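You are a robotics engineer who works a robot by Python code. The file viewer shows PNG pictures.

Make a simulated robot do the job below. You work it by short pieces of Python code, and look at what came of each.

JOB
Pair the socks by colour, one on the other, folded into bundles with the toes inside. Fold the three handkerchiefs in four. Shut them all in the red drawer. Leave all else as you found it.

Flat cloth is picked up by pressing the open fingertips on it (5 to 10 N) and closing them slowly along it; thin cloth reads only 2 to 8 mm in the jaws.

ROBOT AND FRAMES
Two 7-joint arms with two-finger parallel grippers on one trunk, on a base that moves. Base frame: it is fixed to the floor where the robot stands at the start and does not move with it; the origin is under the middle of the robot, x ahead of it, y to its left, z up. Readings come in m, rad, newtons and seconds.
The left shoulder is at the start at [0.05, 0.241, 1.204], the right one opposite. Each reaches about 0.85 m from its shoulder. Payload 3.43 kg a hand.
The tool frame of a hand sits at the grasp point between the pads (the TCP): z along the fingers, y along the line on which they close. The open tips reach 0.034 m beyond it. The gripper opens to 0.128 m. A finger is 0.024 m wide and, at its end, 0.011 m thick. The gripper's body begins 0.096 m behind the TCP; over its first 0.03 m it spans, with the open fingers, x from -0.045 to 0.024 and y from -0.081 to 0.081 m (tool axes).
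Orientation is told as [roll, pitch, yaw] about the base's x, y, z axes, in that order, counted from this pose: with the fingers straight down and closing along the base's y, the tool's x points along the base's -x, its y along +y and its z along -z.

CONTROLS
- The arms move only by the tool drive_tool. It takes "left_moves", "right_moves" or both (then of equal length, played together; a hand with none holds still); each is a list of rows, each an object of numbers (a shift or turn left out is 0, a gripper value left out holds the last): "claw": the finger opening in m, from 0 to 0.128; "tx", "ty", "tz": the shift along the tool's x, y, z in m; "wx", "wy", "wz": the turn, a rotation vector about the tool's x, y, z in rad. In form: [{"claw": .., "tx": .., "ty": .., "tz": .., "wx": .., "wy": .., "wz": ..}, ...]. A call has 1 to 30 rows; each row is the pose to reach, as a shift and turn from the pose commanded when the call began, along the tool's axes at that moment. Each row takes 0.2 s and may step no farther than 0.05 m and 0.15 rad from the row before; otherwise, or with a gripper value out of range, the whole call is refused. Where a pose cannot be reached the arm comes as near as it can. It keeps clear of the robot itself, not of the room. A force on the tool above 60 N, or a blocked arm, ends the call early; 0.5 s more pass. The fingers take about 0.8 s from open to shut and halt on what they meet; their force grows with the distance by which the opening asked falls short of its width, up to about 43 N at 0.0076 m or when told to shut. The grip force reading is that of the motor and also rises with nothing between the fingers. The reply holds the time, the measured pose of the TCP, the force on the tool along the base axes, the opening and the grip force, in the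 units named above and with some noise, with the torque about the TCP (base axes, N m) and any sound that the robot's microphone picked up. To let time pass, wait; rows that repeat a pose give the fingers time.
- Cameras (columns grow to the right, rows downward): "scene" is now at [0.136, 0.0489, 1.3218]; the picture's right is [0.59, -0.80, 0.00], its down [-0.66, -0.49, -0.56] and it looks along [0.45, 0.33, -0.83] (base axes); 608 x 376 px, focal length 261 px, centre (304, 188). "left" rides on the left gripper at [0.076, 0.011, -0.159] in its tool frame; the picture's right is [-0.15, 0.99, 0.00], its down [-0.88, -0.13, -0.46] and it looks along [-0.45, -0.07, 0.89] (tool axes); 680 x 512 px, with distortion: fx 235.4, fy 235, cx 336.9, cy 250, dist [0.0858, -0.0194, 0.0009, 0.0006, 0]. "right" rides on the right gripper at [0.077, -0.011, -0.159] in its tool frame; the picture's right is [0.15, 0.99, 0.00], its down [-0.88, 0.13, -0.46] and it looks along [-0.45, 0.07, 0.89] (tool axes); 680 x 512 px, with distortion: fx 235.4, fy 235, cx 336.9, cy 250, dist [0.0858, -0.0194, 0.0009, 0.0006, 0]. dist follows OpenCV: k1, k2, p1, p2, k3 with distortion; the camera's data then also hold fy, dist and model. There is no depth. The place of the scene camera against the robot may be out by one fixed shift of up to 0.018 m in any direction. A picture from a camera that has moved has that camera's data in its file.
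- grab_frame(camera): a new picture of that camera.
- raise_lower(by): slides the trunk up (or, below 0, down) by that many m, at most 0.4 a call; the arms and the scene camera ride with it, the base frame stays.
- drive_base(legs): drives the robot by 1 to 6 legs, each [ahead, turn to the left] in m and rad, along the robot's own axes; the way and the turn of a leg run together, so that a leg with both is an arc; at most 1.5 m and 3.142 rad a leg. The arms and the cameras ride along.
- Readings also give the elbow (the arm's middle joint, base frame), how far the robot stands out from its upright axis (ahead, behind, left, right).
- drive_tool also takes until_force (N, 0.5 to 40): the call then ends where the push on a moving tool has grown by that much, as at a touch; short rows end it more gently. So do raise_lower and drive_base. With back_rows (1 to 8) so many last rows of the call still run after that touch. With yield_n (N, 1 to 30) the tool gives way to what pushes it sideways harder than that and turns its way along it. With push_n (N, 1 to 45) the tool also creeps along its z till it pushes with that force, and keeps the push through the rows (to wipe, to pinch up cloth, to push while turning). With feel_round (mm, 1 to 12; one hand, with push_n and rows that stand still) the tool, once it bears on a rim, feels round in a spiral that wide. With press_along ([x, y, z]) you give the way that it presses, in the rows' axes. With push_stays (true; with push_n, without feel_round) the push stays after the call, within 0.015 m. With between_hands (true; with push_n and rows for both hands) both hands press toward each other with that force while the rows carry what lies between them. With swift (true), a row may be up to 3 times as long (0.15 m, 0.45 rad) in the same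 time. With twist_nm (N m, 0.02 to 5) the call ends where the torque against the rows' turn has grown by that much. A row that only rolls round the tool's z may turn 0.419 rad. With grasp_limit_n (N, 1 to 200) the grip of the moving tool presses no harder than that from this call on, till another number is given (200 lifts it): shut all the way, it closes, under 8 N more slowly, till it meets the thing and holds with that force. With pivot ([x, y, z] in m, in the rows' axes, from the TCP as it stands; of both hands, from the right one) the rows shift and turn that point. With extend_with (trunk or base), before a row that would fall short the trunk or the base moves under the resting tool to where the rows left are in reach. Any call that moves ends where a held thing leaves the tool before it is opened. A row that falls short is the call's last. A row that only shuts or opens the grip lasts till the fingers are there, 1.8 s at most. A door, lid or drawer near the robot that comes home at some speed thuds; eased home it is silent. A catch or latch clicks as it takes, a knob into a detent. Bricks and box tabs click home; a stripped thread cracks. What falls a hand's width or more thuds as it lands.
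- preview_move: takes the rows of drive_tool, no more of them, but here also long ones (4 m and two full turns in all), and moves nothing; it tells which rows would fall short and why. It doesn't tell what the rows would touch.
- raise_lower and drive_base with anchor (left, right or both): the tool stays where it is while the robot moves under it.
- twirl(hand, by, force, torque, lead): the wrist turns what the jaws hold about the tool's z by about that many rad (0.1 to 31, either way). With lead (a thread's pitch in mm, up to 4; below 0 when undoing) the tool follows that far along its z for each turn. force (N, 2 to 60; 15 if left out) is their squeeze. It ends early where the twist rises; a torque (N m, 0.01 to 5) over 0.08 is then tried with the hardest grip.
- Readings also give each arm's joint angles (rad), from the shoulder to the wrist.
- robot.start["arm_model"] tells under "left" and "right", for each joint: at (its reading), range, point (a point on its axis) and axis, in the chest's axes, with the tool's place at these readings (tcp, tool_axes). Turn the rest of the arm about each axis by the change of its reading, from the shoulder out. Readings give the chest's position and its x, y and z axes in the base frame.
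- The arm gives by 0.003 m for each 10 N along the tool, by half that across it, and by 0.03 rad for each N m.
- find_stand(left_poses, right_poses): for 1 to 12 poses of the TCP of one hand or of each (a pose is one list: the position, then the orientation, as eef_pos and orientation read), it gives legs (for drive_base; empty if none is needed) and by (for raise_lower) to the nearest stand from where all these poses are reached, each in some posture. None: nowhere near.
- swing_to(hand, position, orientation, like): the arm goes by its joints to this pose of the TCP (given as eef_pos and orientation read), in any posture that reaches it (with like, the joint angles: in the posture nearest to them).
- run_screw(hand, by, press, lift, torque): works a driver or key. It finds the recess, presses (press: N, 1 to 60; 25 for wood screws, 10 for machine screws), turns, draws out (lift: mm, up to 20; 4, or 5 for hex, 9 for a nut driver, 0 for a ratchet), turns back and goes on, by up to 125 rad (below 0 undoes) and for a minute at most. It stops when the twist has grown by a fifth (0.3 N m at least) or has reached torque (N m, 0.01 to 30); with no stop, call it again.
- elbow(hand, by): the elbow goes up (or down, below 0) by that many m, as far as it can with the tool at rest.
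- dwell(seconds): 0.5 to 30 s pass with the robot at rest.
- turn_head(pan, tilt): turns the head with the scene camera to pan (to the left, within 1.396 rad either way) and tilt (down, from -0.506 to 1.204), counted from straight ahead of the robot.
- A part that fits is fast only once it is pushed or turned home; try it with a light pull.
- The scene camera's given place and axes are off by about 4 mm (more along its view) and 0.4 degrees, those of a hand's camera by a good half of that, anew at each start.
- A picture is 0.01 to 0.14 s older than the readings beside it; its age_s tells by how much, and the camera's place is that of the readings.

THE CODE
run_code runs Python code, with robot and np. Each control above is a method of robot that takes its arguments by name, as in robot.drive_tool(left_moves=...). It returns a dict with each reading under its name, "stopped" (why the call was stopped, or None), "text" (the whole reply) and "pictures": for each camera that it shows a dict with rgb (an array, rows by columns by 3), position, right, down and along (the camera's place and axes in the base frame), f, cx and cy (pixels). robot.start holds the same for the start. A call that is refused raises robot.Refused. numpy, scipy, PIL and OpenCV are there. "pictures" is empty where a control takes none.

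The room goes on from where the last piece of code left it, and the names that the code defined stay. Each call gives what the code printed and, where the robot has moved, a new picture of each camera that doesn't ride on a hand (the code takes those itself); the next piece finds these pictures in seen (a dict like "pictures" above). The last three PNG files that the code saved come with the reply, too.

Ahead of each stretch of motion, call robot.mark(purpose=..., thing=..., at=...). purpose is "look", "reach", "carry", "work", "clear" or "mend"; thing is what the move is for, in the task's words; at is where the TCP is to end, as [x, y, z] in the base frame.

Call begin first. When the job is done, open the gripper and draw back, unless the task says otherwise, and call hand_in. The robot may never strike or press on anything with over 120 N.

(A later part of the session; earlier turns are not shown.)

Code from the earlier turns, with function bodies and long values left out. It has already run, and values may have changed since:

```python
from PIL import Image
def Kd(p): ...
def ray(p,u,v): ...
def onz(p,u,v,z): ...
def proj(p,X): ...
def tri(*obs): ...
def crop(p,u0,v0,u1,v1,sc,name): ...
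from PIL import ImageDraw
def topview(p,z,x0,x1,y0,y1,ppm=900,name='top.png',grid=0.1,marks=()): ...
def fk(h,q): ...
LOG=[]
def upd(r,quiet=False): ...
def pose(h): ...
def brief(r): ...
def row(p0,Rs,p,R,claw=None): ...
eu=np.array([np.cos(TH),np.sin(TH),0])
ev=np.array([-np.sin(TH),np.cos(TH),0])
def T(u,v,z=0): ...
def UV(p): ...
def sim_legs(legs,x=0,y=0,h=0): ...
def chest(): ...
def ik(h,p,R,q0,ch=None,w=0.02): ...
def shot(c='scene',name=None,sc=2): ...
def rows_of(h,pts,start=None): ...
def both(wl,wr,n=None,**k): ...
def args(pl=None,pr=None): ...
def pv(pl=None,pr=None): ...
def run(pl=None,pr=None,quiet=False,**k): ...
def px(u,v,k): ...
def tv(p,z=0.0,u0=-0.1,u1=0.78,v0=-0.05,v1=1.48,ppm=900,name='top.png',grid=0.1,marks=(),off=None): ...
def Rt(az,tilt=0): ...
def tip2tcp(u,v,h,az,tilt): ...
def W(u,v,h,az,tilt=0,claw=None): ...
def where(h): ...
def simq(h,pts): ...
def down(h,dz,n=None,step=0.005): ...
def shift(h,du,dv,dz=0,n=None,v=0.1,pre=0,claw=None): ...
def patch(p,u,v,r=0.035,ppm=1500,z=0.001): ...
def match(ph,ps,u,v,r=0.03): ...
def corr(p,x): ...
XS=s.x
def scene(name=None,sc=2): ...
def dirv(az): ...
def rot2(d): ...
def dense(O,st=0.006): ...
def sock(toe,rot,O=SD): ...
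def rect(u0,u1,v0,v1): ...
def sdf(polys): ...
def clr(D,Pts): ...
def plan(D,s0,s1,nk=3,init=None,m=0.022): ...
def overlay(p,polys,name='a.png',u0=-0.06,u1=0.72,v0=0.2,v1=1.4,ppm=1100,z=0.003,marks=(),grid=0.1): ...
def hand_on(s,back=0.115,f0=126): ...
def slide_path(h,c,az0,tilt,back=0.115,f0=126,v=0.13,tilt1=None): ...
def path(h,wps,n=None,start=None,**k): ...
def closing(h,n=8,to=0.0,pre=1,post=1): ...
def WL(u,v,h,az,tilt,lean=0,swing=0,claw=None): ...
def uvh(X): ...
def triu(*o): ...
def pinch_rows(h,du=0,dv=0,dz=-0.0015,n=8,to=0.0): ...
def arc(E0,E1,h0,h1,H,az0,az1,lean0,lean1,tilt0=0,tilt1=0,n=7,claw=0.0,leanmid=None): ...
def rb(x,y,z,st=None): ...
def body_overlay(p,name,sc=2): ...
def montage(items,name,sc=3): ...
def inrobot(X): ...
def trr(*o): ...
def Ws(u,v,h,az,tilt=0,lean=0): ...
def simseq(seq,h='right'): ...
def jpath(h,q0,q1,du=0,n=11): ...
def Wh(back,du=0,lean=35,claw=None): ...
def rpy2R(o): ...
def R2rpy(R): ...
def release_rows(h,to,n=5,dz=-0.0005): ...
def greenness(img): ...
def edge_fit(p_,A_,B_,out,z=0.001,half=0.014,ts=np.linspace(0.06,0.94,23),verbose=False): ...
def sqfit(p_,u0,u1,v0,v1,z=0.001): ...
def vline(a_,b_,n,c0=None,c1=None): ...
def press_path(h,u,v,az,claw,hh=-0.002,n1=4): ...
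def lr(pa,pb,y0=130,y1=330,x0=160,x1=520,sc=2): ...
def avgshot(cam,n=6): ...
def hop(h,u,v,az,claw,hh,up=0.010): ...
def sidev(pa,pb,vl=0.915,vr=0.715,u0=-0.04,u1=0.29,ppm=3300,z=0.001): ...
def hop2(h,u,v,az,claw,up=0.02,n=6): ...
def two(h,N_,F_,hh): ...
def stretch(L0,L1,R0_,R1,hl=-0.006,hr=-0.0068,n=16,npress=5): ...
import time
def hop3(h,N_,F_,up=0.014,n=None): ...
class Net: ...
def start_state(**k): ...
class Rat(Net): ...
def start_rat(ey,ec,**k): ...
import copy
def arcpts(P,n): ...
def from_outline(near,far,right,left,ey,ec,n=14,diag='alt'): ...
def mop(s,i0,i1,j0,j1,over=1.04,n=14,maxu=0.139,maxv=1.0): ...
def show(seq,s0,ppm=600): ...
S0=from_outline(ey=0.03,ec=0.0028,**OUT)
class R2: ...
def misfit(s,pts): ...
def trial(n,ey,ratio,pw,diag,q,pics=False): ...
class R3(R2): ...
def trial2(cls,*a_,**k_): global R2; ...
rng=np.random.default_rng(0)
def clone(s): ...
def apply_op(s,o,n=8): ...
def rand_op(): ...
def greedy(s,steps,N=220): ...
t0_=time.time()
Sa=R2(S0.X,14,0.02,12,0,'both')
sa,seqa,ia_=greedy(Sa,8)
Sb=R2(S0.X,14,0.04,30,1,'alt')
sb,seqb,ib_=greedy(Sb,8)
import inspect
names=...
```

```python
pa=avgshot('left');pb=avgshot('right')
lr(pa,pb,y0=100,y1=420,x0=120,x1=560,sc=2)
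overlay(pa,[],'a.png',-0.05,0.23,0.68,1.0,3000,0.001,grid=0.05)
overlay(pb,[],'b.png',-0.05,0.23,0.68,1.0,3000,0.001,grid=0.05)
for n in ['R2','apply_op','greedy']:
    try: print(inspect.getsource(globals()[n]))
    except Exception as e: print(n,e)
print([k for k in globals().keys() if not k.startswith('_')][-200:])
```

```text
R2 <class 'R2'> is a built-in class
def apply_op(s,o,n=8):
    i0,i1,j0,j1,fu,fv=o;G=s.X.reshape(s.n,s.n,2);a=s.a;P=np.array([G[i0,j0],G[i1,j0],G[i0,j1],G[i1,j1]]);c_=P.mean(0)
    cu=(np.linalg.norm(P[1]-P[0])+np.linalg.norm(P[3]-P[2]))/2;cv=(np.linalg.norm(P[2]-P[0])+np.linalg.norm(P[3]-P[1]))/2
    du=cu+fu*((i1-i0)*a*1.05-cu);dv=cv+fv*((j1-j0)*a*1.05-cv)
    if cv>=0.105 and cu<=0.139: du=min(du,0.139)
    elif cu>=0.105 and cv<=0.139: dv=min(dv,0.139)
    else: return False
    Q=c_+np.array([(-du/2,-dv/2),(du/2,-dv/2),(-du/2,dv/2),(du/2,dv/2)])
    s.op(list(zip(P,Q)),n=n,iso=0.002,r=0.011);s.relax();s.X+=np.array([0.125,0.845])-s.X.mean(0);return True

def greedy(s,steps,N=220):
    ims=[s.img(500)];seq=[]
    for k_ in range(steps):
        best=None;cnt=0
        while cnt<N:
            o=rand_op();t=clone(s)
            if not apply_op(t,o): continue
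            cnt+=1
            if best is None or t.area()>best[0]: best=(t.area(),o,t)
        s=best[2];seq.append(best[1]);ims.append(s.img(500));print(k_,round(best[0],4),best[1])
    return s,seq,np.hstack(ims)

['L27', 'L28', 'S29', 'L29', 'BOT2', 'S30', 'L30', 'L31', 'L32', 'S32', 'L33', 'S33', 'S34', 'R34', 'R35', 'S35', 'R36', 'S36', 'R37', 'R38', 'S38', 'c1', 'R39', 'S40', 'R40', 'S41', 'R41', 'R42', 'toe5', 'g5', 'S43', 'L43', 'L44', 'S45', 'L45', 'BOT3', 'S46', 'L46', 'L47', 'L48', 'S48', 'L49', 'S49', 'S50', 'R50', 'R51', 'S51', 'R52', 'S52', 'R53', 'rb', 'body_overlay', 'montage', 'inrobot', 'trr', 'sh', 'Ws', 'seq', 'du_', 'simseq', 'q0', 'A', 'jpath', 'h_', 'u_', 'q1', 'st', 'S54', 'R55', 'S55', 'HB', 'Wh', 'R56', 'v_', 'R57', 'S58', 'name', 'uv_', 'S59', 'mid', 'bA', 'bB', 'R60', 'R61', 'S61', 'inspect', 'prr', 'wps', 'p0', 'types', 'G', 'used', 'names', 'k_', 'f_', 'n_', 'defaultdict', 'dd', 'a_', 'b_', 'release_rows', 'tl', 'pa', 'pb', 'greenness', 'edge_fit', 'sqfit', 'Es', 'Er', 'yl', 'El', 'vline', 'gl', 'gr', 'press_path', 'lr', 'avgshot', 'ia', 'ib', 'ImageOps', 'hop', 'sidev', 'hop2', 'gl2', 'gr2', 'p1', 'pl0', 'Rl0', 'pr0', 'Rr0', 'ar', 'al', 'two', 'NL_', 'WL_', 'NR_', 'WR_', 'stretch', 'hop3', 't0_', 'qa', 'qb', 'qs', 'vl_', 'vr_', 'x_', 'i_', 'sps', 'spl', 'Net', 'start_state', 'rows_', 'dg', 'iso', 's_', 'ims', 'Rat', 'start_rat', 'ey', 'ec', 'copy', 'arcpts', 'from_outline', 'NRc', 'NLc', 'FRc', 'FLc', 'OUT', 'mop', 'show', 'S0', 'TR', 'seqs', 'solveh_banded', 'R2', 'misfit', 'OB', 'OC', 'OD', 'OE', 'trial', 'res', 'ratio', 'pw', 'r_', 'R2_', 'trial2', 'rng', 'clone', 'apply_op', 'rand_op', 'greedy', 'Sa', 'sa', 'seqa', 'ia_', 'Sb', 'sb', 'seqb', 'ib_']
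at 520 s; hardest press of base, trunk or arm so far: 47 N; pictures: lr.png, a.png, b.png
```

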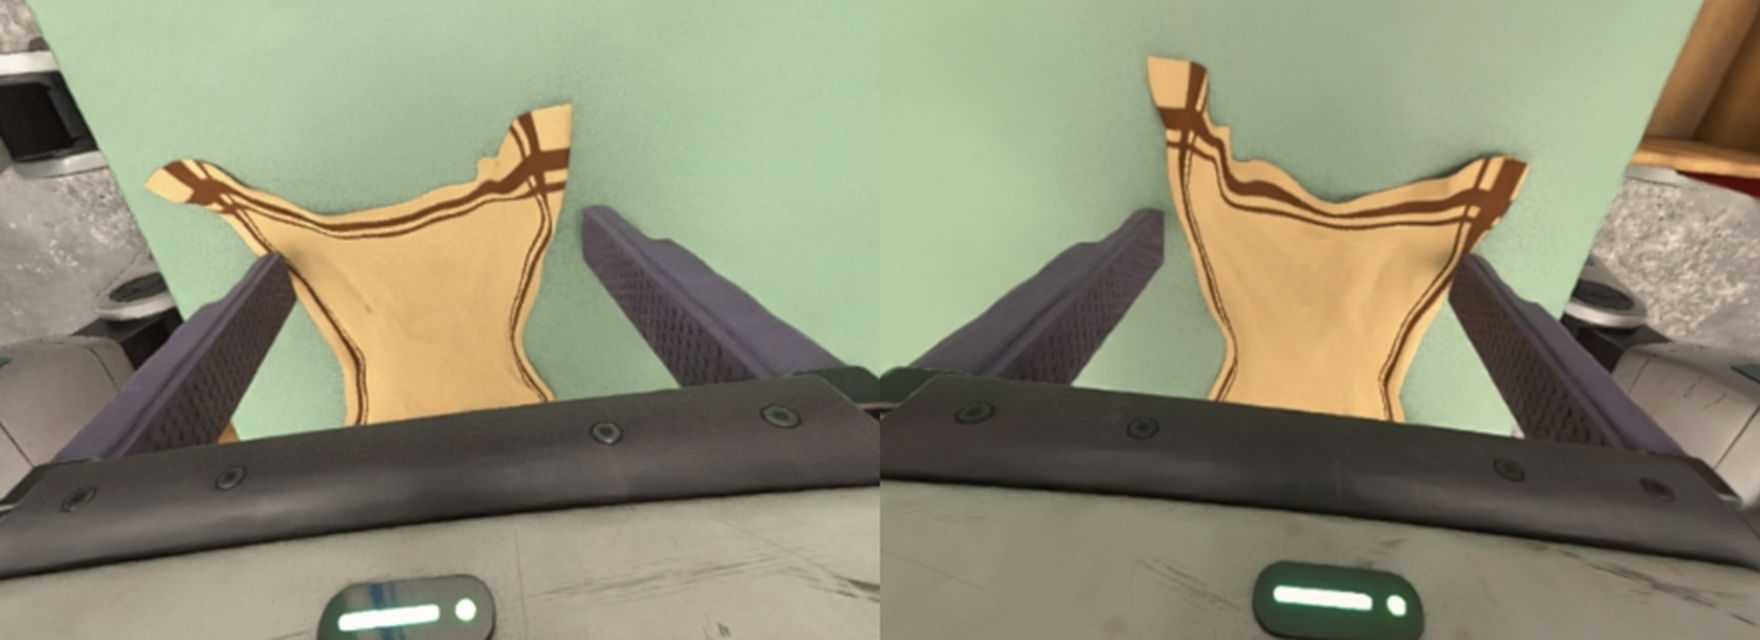

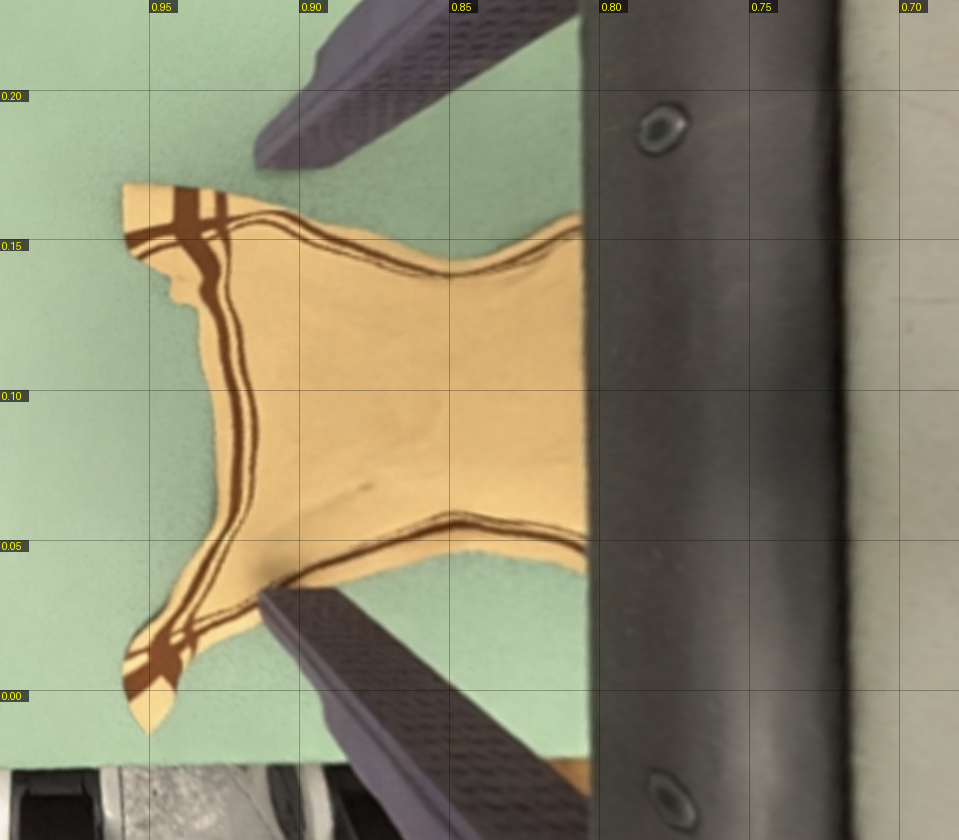

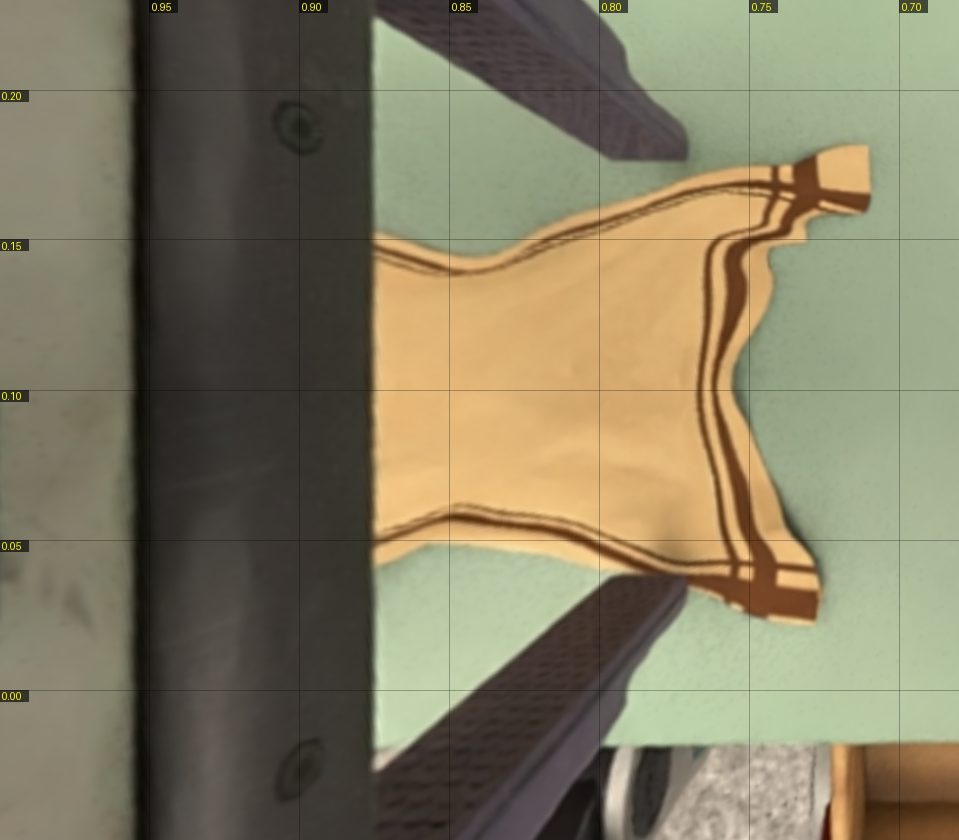

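```python
print(len(LOG))
print(LOG[-1])
import re
def short(t):
    return t.replace('\n',' | ')[:700]
for i in range(len(LOG)-3,len(LOG)-1): print(i,short(LOG[i]))
```

```text
161
clock: 520.0
left_eef_pos: [0.6146, 0.9527, 0.8303]
left_orientation: [0.002, -0.005, -1.48]
left_force: [2.0, -0.4, 0.1]
left_mean force: [2.03, -0.43, 0.19]
left_ft_torque: [0.05, 0.09, 0.07]
left_opening: 0.1282
left_gripper_force: 0.0
left_joint angles: [1.316, 0.344, -1.667, 1.51, 1.339, -1.372, -0.372]
left_elbow: [0.466, 1.208, 1.129]
right_eef_pos: [0.627, 0.8238, 0.8309]
right_orientation: [-0.005, 0.002, 1.651]
right_force: [1.2, -0.1, 2.4]
right_mean force: [1.21, -0.11, 2.41]
right_ft_torque: [0.09, 0.24, -0.12]
right_opening: 0.1282
right_gripper_force: 0.0
right_joint angles: [1.344, 0.367, -1.703, 1.527, 1.36, -1.351, -0.363]
right_elbow: [0.525, 0.55, 1.137]
trunk travel left (down, up): [-0.377, 0.025]
robot x, y, heading: [0.1586, 0.8527, 0.091]
stands out: [0.55, 0.28, 0.39, 0.4]
chest position: [0.1583, 0.8519, 1.2057]
chest axes: [[0.996, 0.0894, 0.0], [-0.0894, 0.996, 0.0], [0.0, 0.0, 1.0]]
head pan, tilt: [0.0, 0.949]
hardest press of base, trunk or arm so far: 47 N
stops so far: 1
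158 clock: 516.0 | left_eef_pos: [0.6053, 0.95, 0.8243] | left_orientation: [-0.014, 0.002, -1.492] | left_force: [0.2, 1.3, 0.8] | left_mean force: [0.66, 0.74, 0.44] | left_ft_torque: [-0.27, -0.19, -0.09] | left_opening: 0.1278 | left_gripper_force: 0.1 | left_joint angles: [1.304, 0.339, -1.674, 1.515, 1.34, -1.375, -0.37] | left_elbow: [0.466, 1.206, 1.125] | right_eef_pos: [0.617, 0.8243, 0.8242] | right_orientation: [0.012, 0.009, 1.662] | right_force: [1.9, -0.2, 1.2] | right_mean force: [2.08, -0.23, 1.87] | right_ft_torque: [0.14, 0.27, -0.08] | right_opening: 0.1278 | right_gripper_force: 0.1 | right_joint angles: [1.332, 0.361, -1.712, 1.532, 1.36, -1.353, -0.361] | right_elbow: [0.5
159 clock: 518.0 | left_eef_pos: [0.6147, 0.9528, 0.8285] | left_orientation: [0.002, -0.005, -1.48] | left_force: [1.9, -0.4, 0.2] | left_mean force: [1.03, 0.51, 0.52] | left_ft_torque: [0.06, 0.1, 0.08] | left_opening: 0.1282 | left_gripper_force: 0.0 | left_joint angles: [1.312, 0.344, -1.669, 1.506, 1.335, -1.368, -0.372] | left_elbow: [0.466, 1.208, 1.128] | right_eef_pos: [0.627, 0.8238, 0.8292] | right_orientation: [-0.005, 0.002, 1.651] | right_force: [1.2, -0.1, 2.4] | right_mean force: [1.8, 0.3, 2.15] | right_ft_torque: [0.11, 0.25, -0.12] | right_opening: 0.1282 | right_gripper_force: 0.0 | right_joint angles: [1.342, 0.367, -1.705, 1.524, 1.356, -1.347, -0.363] | right_elbow: [0.52
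at 520 s; hardest press of base, trunk or arm so far: 47 N; pictures: none, as the robot has not moved
```

```python
def parse(t):
    d={}
    for l in t.split('\n'):
        if ': ' in l:
            k,v=l.split(': ',1)
            try: d[k]=eval(v)
            except Exception: d[k]=v
    return d
for i in range(112,len(LOG)):
    d=parse(LOG[i] or '')
    if 'left_eef_pos' not in d: print(i,(LOG[i] or '')[:80]);continue
    s='%d t=%.1f'%(i,d['clock'])
    for h in('left','right'):
        p_=np.array(d[h+'_eef_pos']);x=uvh(p_);F=np.array(d[h+'_force'])
        s+=' | %s(%.3f,%.3f,%.4f) y%4.0f o%.4f g%2.0f F(%.1f,%.1f,%.1f)'%(h[0],x[0],x[1],x[2]-0.034,np.degrees(d[h+'_orientation'][2]-0.09),d[h+'_opening'],d[h+'_gripper_force'],F@eu,F@ev,F[2])
    print(s)
```

```text
112 t=355.2 | l(0.087,1.189,0.0710) y  49 o0.0907 g 0 F(-0.0,-0.1,1.2) | r(-0.084,0.533,-0.1550) y  -1 o0.0083 g43 F(3.6,0.0,3.6)
113 t=358.5 | l(0.087,1.189,0.0710) y  49 o0.0907 g 0 F(-0.1,0.0,1.2) | r(-0.083,0.534,-0.0210) y  -1 o0.0641 g 0 F(2.3,-0.7,1.9)
114 t=362.2 | l(0.087,1.189,0.0710) y  49 o0.0907 g 0 F(-0.1,-0.2,1.4) | r(0.136,0.597,0.0110) y  91 o0.1271 g 0 F(1.7,-0.9,2.2)
115 t=364.2 | l(0.087,1.189,0.0710) y  49 o0.0907 g 0 F(-0.1,-0.2,1.6) | r(0.136,0.596,0.0000) y  91 o0.1271 g 0 F(3.2,-0.6,1.5)
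116 t=367.8 | l(0.087,1.189,0.0710) y  49 o0.0907 g 0 F(-0.1,-0.2,1.3) | r(0.132,0.930,0.0000) y  90 o0.1271 g 0 F(1.1,-2.4,6.6)
117 t=372.4 | l(0.133,0.914,0.0110) y -92 o0.0367 g 0 F(-0.6,0.5,1.2) | r(0.126,0.712,0.0090) y  88 o0.0364 g 0 F(0.7,-0.9,2.5)
118 t=373.9 | l(0.133,0.914,0.0010) y -92 o0.0338 g 0 F(-0.4,1.0,6.8) | r(0.126,0.712,0.0000) y  88 o0.0364 g 0 F(2.5,0.7,6.3)
119 t=377.3 | l(0.133,0.914,0.0010) y -92 o0.0000 g34 F(0.2,0.8,6.0) | r(0.126,0.712,0.0000) y  88 o0.0000 g34 F(2.8,1.0,7.5)
120 t=378.7 | l(0.133,0.914,0.0310) y -92 o0.0000 g34 F(0.9,0.2,0.4) | r(0.127,0.712,0.0300) y  88 o0.0000 g34 F(2.5,0.3,-0.5)
121 t=382.2 | l(0.134,0.914,0.0010) y -93 o0.0655 g 0 F(3.3,-1.1,6.0) | r(0.127,0.712,0.0000) y  87 o0.0655 g 0 F(2.1,0.2,7.6)
122 t=383.4 | l(0.121,0.915,0.0090) y -94 o0.0796 g 0 F(1.3,0.6,1.7) | r(0.111,0.711,0.0090) y  86 o0.0796 g 0 F(2.2,0.9,2.3)
123 t=386.5 | l(0.124,0.914,0.0010) y -95 o0.1084 g 0 F(2.9,-1.0,7.0) | r(0.111,0.714,0.0000) y  86 o0.1195 g 0 F(2.8,0.4,6.7)
124 t=391.6 | l(0.124,0.913,0.0010) y -95 o0.0655 g 1 F(1.1,-0.9,7.1) | r(0.112,0.713,0.0000) y  85 o0.0666 g 0 F(3.1,2.1,7.0)
125 t=395.6 | l(0.124,0.913,0.0010) y -95 o0.0248 g 1 F(0.2,0.7,7.3) | r(0.112,0.713,0.0000) y  85 o0.0248 g 0 F(1.1,0.0,7.7)
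126 t=398.0 | l(0.124,0.913,0.0010) y -95 o0.0018 g43 F(0.5,0.5,7.7) | r(0.111,0.713,0.0000) y  86 o0.0018 g43 F(0.8,-0.7,9.4)
127 t=400.4 | l(0.122,0.914,0.1220) y -90 o0.0018 g44 F(1.3,-0.3,0.1) | r(0.123,0.711,0.1220) y  89 o0.0018 g43 F(2.3,-0.2,3.2)
128 t=402.9 | l(0.125,0.914,0.0390) y -90 o0.0018 g43 F(0.7,-1.5,0.4) | r(0.125,0.711,0.0400) y  90 o0.0018 g43 F(1.3,-1.6,3.7)
129 t=405.6 | l(0.050,0.950,0.0030) y -91 o0.0018 g43 F(-0.3,-1.7,0.5) | r(0.050,0.748,0.0030) y  90 o0.0018 g43 F(2.3,0.2,4.8)
130 t=407.4 | l(0.052,0.950,0.0150) y -91 o0.0400 g 0 F(0.3,-0.0,0.7) | r(0.052,0.748,0.0150) y  90 o0.0400 g 0 F(1.0,-0.7,2.7)
131 t=410.0 | l(0.118,0.940,0.0140) y -90 o0.0000 g30 F(2.2,-1.4,0.3) | r(0.124,0.737,0.0180) y  90 o0.0000 g30 F(2.5,0.6,2.6)
132 t=413.3 | l(0.210,0.951,0.0010) y -90 o0.0000 g30 F(-1.0,0.2,5.9) | r(0.212,0.727,0.0000) y  89 o0.0000 g29 F(0.1,-0.5,7.2)
133 t=415.7 | l(0.154,0.938,0.0200) y -90 o0.0522 g 0 F(1.4,-0.0,0.9) | r(0.153,0.741,0.0210) y  90 o0.0518 g 0 F(2.2,-0.5,1.7)
134 t=420.0 | l(0.121,0.937,0.0010) y -90 o0.1274 g 0 F(4.3,0.5,7.5) | r(0.119,0.743,0.0000) y  89 o0.1278 g 0 F(5.4,0.2,9.8)
135 t=422.0 | l(0.192,0.947,0.0100) y -91 o0.0000 g30 F(0.2,-0.9,2.1) | r(0.051,0.733,0.0100) y  89 o0.0000 g31 F(0.7,-1.1,3.0)
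136 t=425.5 | l(0.232,0.956,0.0010) y -90 o0.0000 g30 F(-2.7,-1.3,8.1) | r(0.018,0.723,0.0000) y  90 o0.0000 g31 F(3.9,0.6,9.4)
137 t=426.6 | l(0.233,0.957,0.0150) y -90 o0.0000 g30 F(0.9,-0.2,0.3) | r(0.017,0.722,0.0140) y  90 o0.0000 g31 F(3.3,0.7,2.5)
138 t=431.6 | l(0.233,0.957,0.0150) y -90 o0.0000 g30 F(0.9,-0.1,0.3) | r(0.017,0.722,0.0140) y  90 o0.0000 g30 F(3.4,0.7,2.5)
139 t=436.9 | l(0.016,0.961,0.0010) y -91 o0.0000 g29 F(4.8,-3.4,9.7) | r(0.239,0.724,0.0000) y  90 o0.0000 g31 F(-1.5,0.5,9.2)
140 t=439.5 | l(0.160,0.914,0.0120) y -45 o0.0522 g 0 F(0.2,-0.1,0.6) | r(0.221,0.740,0.0150) y  44 o0.0500 g 0 F(2.7,-0.0,3.7)
141 t=445.5 | l(0.160,0.916,0.0010) y -45 o0.0158 g 1 F(0.9,-0.1,7.0) | r(0.207,0.749,0.0000) y  45 o0.0151 g 1 F(1.4,0.1,7.7)
142 t=447.5 | l(0.160,0.916,0.0010) y -45 o0.0018 g43 F(0.7,-0.3,7.6) | r(0.207,0.749,0.0000) y  45 o0.0018 g43 F(2.0,0.4,7.4)
143 t=451.0 | l(0.160,0.951,0.2870) y -85 o0.0018 g43 F(0.3,-0.4,0.7) | r(0.162,0.755,0.2870) y  84 o0.0018 g43 F(3.7,-0.0,0.1)
144 t=454.9 | l(0.161,0.946,0.0110) y -46 o0.0018 g43 F(1.1,-0.9,-0.4) | r(0.161,0.751,0.0110) y  45 o0.0018 g43 F(2.3,-1.1,2.5)
145 t=458.9 | l(0.178,0.961,0.0280) y -45 o0.0457 g 0 F(0.6,-0.1,0.3) | r(0.178,0.735,0.0280) y  44 o0.0461 g 0 F(2.2,-1.2,1.2)
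146 t=462.3 | l(0.112,0.956,0.0180) y-136 o0.0716 g 0 F(0.5,-0.0,0.9) | r(0.109,0.784,0.0180) y 102 o0.0490 g 0 F(3.1,-1.4,1.6)
147 t=467.1 | l(0.073,0.964,0.0010) y -94 o0.1033 g 0 F(2.6,-2.0,12.4) | r(0.080,0.739,0.0000) y  92 o0.0886 g 0 F(3.4,2.9,15.7)
148 t=468.9 | l(0.058,0.940,0.0130) y-119 o0.0806 g 0 F(1.2,0.8,1.5) | r(0.071,0.743,0.0130) y 102 o0.0691 g 0 F(1.7,-0.3,0.7)
149 t=469.8 | l(0.055,0.926,0.0090) y-112 o0.0835 g 0 F(-0.2,0.3,0.5) | r(0.070,0.746,0.0070) y 104 o0.0691 g 0 F(1.2,0.5,0.9)
150 t=475.6 | l(0.071,0.957,0.0010) y -94 o0.1073 g 0 F(0.3,-7.7,19.0) | r(0.082,0.739,0.0000) y  94 o0.0958 g 0 F(0.1,4.7,15.8)
151 t=490.9 | l(0.071,0.957,0.0010) y -94 o0.1073 g 0 F(-0.1,-7.7,19.2) | r(0.082,0.738,0.0000) y  94 o0.0958 g 0 F(0.6,4.3,15.8)
152 t=492.6 | l(0.090,0.903,0.0100) y -91 o0.0691 g 0 F(1.5,-0.6,1.4) | r(0.091,0.784,0.0120) y  90 o0.0659 g 0 F(2.0,-1.6,1.0)
153 t=496.9 | l(0.098,0.900,0.0010) y -90 o0.1044 g 0 F(-0.8,-0.6,20.3) | r(0.100,0.785,0.0000) y  89 o0.1026 g 0 F(0.3,2.9,23.4)
154 t=501.2 | l(0.098,0.900,0.0010) y -90 o0.1051 g 0 F(-0.8,-0.2,13.1) | r(0.100,0.785,0.0000) y  89 o0.1030 g 0 F(0.7,1.6,11.9)
155 t=504.2 | l(0.098,0.900,0.0020) y -90 o0.1098 g 0 F(-0.4,0.0,0.5) | r(0.099,0.784,0.0010) y  90 o0.1080 g 0 F(0.8,1.0,1.4)
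156 t=509.6 | l(0.096,0.901,0.0030) y -91 o0.1159 g 0 F(-0.5,-0.2,0.1) | r(0.097,0.782,0.0030) y  90 o0.1138 g 0 F(0.2,0.9,0.6)
157 t=514.0 | l(0.094,0.904,0.0070) y -91 o0.1264 g 0 F(0.8,0.4,0.3) | r(0.095,0.780,0.0070) y  90 o0.1256 g 0 F(1.5,-0.9,2.9)
158 t=516.0 | l(0.096,0.905,0.0100) y -91 o0.1278 g 0 F(0.3,1.3,0.8) | r(0.097,0.779,0.0100) y  90 o0.1278 g 0 F(1.9,-0.4,1.2)
159 t=518.0 | l(0.105,0.907,0.0140) y -90 o0.1282 g 0 F(1.9,-0.6,0.2) | r(0.107,0.778,0.0150) y  89 o0.1282 g 0 F(1.2,-0.2,2.4)
160 t=520.0 | l(0.105,0.907,0.0160) y -90 o0.1282 g 0 F(2.0,-0.6,0.1) | r(0.107,0.778,0.0170) y  89 o0.1282 g 0 F(1.2,-0.2,2.4)
at 520 s; hardest press of base, trunk or arm so far: 47 N; pictures: none, as the robot has not moved
```

```python
import os
print(sorted(os.listdir('.')))
for k in ['OB','OC','OD','OE','OUT']:
    try: print(k,np.round(np.array(globals()[k]),3).tolist())
    except Exception as e: print(k,globals()[k])
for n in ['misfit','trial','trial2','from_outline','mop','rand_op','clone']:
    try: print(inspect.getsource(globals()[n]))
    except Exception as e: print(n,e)
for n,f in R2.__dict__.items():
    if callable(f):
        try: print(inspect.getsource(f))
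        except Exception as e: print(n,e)
print(R2.__mro__)
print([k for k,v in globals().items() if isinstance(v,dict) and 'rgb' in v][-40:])
```

```text
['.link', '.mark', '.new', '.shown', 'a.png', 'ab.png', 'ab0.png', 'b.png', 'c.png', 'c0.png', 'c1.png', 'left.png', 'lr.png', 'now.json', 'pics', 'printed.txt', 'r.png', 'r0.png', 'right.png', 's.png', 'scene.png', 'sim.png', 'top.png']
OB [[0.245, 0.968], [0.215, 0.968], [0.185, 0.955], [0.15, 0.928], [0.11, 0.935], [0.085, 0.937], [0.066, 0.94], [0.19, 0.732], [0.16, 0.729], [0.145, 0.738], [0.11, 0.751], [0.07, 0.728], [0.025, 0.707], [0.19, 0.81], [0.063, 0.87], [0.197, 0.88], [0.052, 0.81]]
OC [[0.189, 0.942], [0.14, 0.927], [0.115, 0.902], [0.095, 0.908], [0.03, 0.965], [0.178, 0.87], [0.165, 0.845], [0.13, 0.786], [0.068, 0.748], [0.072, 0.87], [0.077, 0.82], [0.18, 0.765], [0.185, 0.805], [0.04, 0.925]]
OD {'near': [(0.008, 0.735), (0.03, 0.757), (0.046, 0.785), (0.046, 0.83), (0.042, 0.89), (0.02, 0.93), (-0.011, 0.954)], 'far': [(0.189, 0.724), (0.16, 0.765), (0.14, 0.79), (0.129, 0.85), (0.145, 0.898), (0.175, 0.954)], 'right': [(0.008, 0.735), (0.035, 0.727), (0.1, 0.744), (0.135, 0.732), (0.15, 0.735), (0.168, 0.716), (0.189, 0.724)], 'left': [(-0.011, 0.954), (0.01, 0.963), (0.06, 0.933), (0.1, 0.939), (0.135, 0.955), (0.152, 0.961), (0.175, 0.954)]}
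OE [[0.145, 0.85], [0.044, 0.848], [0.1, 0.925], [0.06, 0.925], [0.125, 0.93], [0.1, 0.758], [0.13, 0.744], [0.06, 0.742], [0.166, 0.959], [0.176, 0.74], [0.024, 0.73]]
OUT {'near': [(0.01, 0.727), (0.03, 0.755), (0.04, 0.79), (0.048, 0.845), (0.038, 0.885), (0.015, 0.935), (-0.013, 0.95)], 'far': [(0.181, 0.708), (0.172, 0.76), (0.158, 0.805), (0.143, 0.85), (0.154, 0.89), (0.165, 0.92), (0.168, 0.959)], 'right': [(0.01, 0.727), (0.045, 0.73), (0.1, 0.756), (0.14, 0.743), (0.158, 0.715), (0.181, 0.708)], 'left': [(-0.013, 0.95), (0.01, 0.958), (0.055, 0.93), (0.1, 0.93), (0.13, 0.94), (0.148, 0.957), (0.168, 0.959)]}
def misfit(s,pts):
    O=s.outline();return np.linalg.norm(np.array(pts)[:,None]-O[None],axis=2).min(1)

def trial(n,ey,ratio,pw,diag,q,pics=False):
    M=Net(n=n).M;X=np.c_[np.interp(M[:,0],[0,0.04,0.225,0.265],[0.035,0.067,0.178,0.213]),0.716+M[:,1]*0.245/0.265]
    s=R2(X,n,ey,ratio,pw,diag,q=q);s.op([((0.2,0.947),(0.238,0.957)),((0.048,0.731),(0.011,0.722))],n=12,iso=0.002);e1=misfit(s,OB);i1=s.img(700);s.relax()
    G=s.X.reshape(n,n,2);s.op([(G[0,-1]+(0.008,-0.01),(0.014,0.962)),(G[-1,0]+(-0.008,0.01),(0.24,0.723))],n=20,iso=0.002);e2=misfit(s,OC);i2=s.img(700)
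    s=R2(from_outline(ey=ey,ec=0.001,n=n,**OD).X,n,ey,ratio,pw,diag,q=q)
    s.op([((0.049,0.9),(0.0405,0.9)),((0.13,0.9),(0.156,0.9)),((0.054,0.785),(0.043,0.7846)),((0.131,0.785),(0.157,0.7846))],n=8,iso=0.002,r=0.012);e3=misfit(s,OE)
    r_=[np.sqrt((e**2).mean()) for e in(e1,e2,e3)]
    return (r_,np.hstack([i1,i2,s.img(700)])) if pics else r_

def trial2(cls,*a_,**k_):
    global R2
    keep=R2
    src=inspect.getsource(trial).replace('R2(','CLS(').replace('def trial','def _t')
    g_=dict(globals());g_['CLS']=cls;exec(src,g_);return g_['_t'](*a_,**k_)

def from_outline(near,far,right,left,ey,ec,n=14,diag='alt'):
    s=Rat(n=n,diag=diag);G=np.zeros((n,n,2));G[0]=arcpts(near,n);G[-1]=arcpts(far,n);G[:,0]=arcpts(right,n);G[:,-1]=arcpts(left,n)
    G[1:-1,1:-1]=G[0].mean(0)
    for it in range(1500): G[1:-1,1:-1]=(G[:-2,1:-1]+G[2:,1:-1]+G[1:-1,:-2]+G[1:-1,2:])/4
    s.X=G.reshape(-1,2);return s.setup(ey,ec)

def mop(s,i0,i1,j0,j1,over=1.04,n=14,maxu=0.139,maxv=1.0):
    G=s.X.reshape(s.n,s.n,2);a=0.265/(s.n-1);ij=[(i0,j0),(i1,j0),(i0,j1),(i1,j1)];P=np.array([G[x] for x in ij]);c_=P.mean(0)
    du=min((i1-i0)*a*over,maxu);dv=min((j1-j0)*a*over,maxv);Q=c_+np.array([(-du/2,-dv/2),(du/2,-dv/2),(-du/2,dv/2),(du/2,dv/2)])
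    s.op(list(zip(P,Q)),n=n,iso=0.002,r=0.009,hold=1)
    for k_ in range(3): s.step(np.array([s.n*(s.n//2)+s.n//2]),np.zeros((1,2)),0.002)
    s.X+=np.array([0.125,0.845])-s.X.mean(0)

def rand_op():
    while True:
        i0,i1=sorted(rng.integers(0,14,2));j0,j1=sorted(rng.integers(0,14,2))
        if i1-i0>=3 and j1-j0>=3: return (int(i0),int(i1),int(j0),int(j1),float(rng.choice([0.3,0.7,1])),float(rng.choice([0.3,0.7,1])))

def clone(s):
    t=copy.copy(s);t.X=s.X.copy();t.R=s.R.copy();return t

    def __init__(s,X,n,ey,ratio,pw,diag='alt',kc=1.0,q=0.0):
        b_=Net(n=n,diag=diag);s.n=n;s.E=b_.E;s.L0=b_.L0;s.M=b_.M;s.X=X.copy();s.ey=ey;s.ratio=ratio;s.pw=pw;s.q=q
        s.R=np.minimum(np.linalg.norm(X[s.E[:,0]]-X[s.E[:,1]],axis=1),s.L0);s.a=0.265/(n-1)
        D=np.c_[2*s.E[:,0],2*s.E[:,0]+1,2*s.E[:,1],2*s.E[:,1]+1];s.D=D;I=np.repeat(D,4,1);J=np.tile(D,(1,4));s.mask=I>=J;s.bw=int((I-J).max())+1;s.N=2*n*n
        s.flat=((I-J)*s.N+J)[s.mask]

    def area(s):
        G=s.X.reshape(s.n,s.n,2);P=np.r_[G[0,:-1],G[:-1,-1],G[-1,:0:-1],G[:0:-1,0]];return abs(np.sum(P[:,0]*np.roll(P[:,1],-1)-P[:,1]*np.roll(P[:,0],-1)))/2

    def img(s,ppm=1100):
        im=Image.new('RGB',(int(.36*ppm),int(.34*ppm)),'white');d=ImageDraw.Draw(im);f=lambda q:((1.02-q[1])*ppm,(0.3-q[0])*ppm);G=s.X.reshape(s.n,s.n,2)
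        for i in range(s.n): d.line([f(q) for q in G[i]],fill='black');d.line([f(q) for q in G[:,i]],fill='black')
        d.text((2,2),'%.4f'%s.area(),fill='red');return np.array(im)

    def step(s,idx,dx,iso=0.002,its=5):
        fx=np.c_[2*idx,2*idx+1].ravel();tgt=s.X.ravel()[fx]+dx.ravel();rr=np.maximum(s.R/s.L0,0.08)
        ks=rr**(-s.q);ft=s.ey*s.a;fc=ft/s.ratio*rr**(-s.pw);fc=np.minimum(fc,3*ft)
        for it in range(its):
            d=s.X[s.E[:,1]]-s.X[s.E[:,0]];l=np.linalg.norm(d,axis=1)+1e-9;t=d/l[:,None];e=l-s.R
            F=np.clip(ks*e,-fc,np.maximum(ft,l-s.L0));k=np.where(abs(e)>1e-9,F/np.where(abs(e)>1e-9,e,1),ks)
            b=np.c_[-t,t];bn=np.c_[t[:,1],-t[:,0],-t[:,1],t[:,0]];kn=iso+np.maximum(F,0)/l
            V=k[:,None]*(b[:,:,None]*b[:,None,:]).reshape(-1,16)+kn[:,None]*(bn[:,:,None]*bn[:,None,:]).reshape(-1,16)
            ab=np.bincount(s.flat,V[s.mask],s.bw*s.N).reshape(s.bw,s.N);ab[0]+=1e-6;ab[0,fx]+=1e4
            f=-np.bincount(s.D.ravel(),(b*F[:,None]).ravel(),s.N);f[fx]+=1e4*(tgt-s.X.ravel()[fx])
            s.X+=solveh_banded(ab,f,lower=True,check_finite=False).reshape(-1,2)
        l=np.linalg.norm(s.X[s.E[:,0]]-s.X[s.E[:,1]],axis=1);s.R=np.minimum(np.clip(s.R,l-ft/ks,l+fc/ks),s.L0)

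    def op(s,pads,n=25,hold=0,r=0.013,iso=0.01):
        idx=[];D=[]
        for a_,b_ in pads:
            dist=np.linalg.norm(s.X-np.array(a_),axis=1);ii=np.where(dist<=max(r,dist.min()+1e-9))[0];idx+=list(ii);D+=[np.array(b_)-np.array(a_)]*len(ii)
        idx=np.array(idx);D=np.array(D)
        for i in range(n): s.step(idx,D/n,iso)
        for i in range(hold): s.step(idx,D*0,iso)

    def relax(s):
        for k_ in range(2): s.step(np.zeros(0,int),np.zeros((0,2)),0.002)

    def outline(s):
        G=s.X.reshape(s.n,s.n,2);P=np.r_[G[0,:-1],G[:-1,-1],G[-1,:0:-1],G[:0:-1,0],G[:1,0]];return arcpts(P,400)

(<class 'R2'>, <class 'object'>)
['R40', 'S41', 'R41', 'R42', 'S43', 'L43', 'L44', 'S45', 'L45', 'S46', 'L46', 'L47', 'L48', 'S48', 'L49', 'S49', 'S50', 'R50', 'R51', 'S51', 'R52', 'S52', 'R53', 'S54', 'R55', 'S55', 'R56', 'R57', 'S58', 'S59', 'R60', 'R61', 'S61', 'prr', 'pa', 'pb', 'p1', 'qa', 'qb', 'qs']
at 520 s; hardest press of base, trunk or arm so far: 47 N; pictures: none, as the robot has not moved
```

```python
L_=sorted(os.listdir('pics'));print(len(L_),L_[:10],L_[-60:])
```

```text
870 ['000_left.json', '000_left.png', '000_right.json', '000_right.png', '000_scene.json', '000_scene.png', '001_scene.json', '001_scene.png', '002_scene.json', '002_scene.png'] ['641_right.json', '641_right.png', '642_scene.json', '642_scene.png', '644_left.json', '644_left.png', '645_right.json', '645_right.png', '647_scene.json', '647_scene.png', '648_left.json', '648_left.png', '649_right.json', '649_right.png', '650_scene.json', '650_scene.png', '652_scene.json', '652_scene.png', '654_left.json', '654_left.png', '655_right.json', '655_right.png', '656_scene.json', '656_scene.png', '661_left.json', '661_left.png', '662_right.json', '662_right.png', '663_scene.json', '663_scene.png',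 '664_left.json', '664_left.png', '665_right.json', '665_right.png', '666_scene.json', '666_scene.png', '667_left.json', '667_left.png', '668_left.json', '668_left.png', '669_left.json', '669_left.png', '670_left.json', '670_left.png', '671_left.json', '671_left.png', '672_left.json', '672_left.png', '673_right.json', '673_right.png', '674_right.json', '674_right.png', '675_right.json', '675_right.png', '676_right.json', '676_right.png', '677_right.json', '677_right.png', '678_right.json', '678_right.png']
at 520 s; hardest press of base, trunk or arm so far: 47 N; pictures: none, as the robot has not moved
```

```python
import json
print(open('pics/666_scene.json').read())
ids=[f for f in L_ if f.endswith('.png') and int(f[:3])>=470 and int(f[:3])<667]
print(ids)
```

```text
{"position": [0.3115, 0.8657, 1.3251], "right": [0.0901, -0.9959, 0.0], "down": [-0.8101, -0.0733, -0.5816], "along": [0.5793, 0.0524, -0.8135], "f": 261.4, "cx": 304.0, "cy": 188.0, "age_s": 0.132}
['470_left.png', '471_left.png', '472_right.png', '473_right.png', '474_right.png', '475_right.png', '476_scene.png', '477_scene.png', '478_scene.png', '479_scene.png', '482_scene.png', '483_left.png', '484_right.png', '485_scene.png', '487_scene.png', '488_left.png', '489_right.png', '490_scene.png', '492_scene.png', '493_left.png', '494_right.png', '495_scene.png', '498_scene.png', '499_left.png', '500_right.png', '501_scene.png', '503_scene.png', '504_left.png', '505_right.png', '506_scene.png', '509_scene.png', '511_scene.png', '512_left.png', '513_right.png', '514_scene.png', '515_left.png', '516_left.png', '517_left.png', '518_right.png', '519_right.png', '520_right.png', '523_scene.png', '524_left.png', '525_right.png', '526_scene.png', '529_scene.png', '530_left.png', '531_right.png', '532_scene.png',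 '534_left.png', '535_right.png', '536_scene.png', '538_scene.png', '539_left.png', '540_right.png', '541_scene.png', '543_scene.png', '544_left.png', '545_right.png', '546_scene.png', '549_scene.png', '550_left.png', '551_right.png', '552_scene.png', '554_scene.png', '556_scene.png', '557_left.png', '558_right.png', '559_scene.png', '562_scene.png', '563_left.png', '564_right.png', '565_scene.png', '568_scene.png', '569_left.png', '570_right.png', '571_scene.png', '573_scene.png', '574_left.png', '575_right.png', '576_scene.png', '580_scene.png', '581_left.png', '582_right.png', '583_scene.png', '587_scene.png', '588_left.png', '589_right.png', '590_scene.png', '593_scene.png', '594_left.png', '595_right.png', '596_scene.png', '599_scene.png', '600_left.png', '601_right.png', '602_scene.png', '604_scene.png', '605_left.png', '606_right.png', '607_scene.png', '611_scene.png', '612_left.png', '613_right.png', '614_scene.png', '615_left.png', '616_left.png', '617_right.png', '618_right.png', '619_scene.png', '620_scene.png', '621_scene.png', '623_left.png', '624_left.png', '625_right.png', '626_right.png', '627_scene.png', '628_scene.png', '629_scene.png', '630_scene.png', '633_scene.png', '634_left.png', '635_right.png', '636_scene.png', '639_scene.png', '640_left.png', '641_right.png', '642_scene.png', '644_left.png', '645_right.png', '647_scene.png', '648_left.png', '649_right.png', '650_scene.png', '652_scene.png', '654_left.png', '655_right.png', '656_scene.png', '661_left.png', '662_right.png', '663_scene.png', '664_left.png', '665_right.png', '666_scene.png']
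at 520 s; hardest press of base, trunk or arm so far: 47 N; pictures: none, as the robot has not moved
```

```python
def ld(n):
    d=json.load(open('pics/'+n+'.json'));q={k:(np.array(v) if isinstance(v,list) else v) for k,v in d.items()};q['rgb']=np.array(Image.open('pics/'+n+'.png').convert('RGB'));return q
sel=[487,492,498,503,511,523,529,532,538,543,549,554,562,568,573,580,587,593,599,604,611,627,633,639,652,663]
tiles=[]
for i in sel:
    try: q=ld('%03d_scene'%i)
    except Exception as e: print(i,e);continue
    im=Image.fromarray(q['rgb']).crop((225,140,405,290)).resize((360,300),Image.BICUBIC);ImageDraw.Draw(im).text((4,4),str(i),fill='red');tiles.append(np.array(im))
def sheet(tiles,c,name):
    while len(tiles)%c: tiles=tiles+[np.zeros_like(tiles[0])]
    Image.fromarray(np.vstack([np.hstack(tiles[i:i+c]) for i in range(0,len(tiles),c)])).save(name)
sheet(tiles[:15],5,'a.png');sheet(tiles[15:],5,'b.png')
```

```text
at 520 s; hardest press of base, trunk or arm so far: 47 N; pictures: a.png, b.png
```

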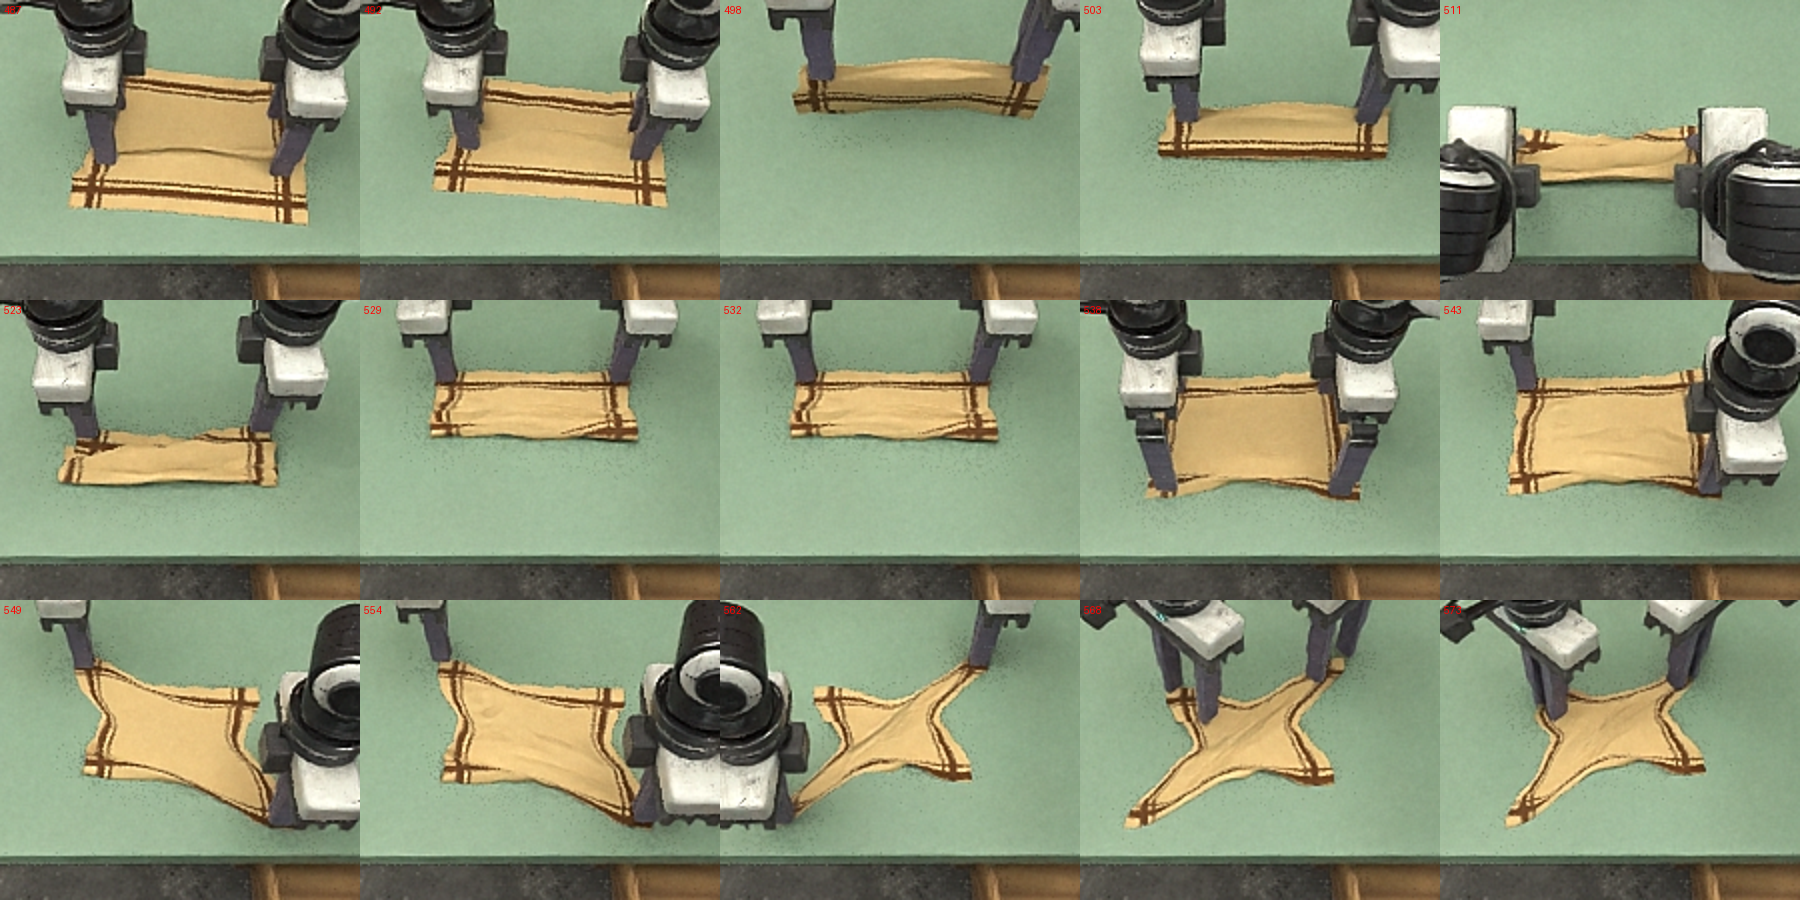

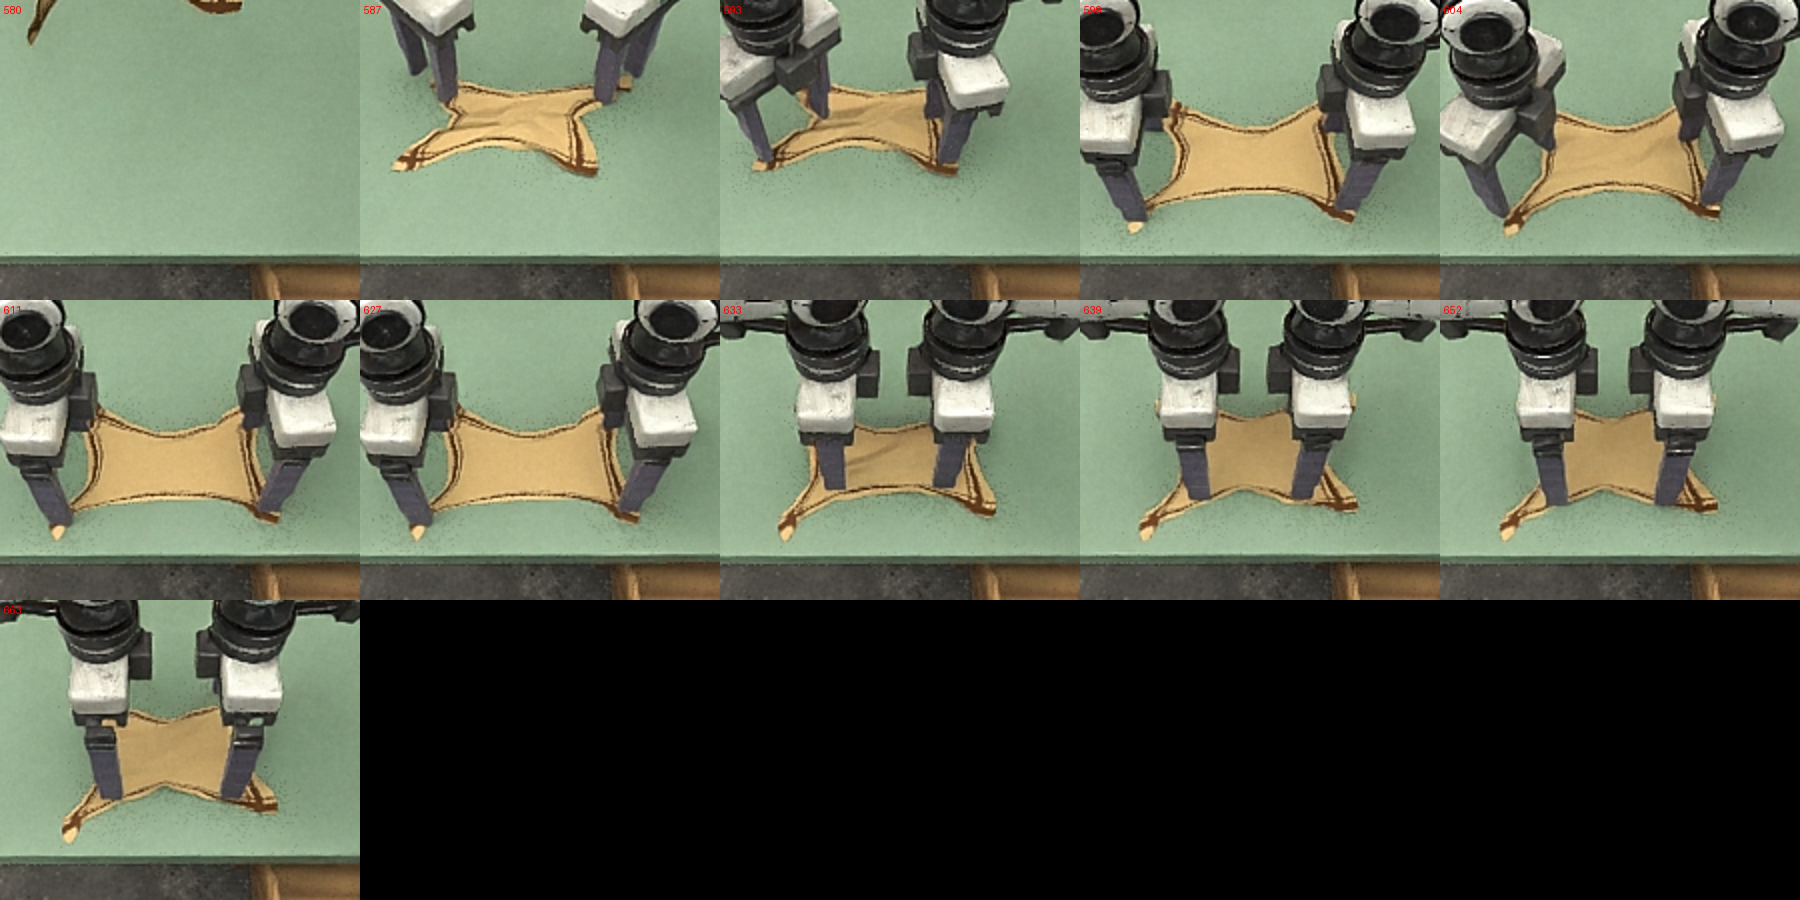

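```python
def topimg(q,u0=-0.05,u1=0.28,v0=0.67,v1=1.01,ppm=1300,z=0.001,lab=''):
    tv(q,z=z,u0=u0,u1=u1,v0=v0,v1=v1,ppm=ppm,name='c.png',grid=0.05);im=Image.open('c.png').convert('RGB');ImageDraw.Draw(im).text((40,20),lab,fill='red');return np.array(im)
tiles=[topimg(corr(ld('%03d_scene'%i),XS),lab=str(i)) for i in [523,532,538,543,549,554,562,568,587,611,633,663]]
os.remove('c.png');sheet(tiles,4,'a.png')
```

```text
at 520 s; hardest press of base, trunk or arm so far: 47 N; pictures: a.png
```

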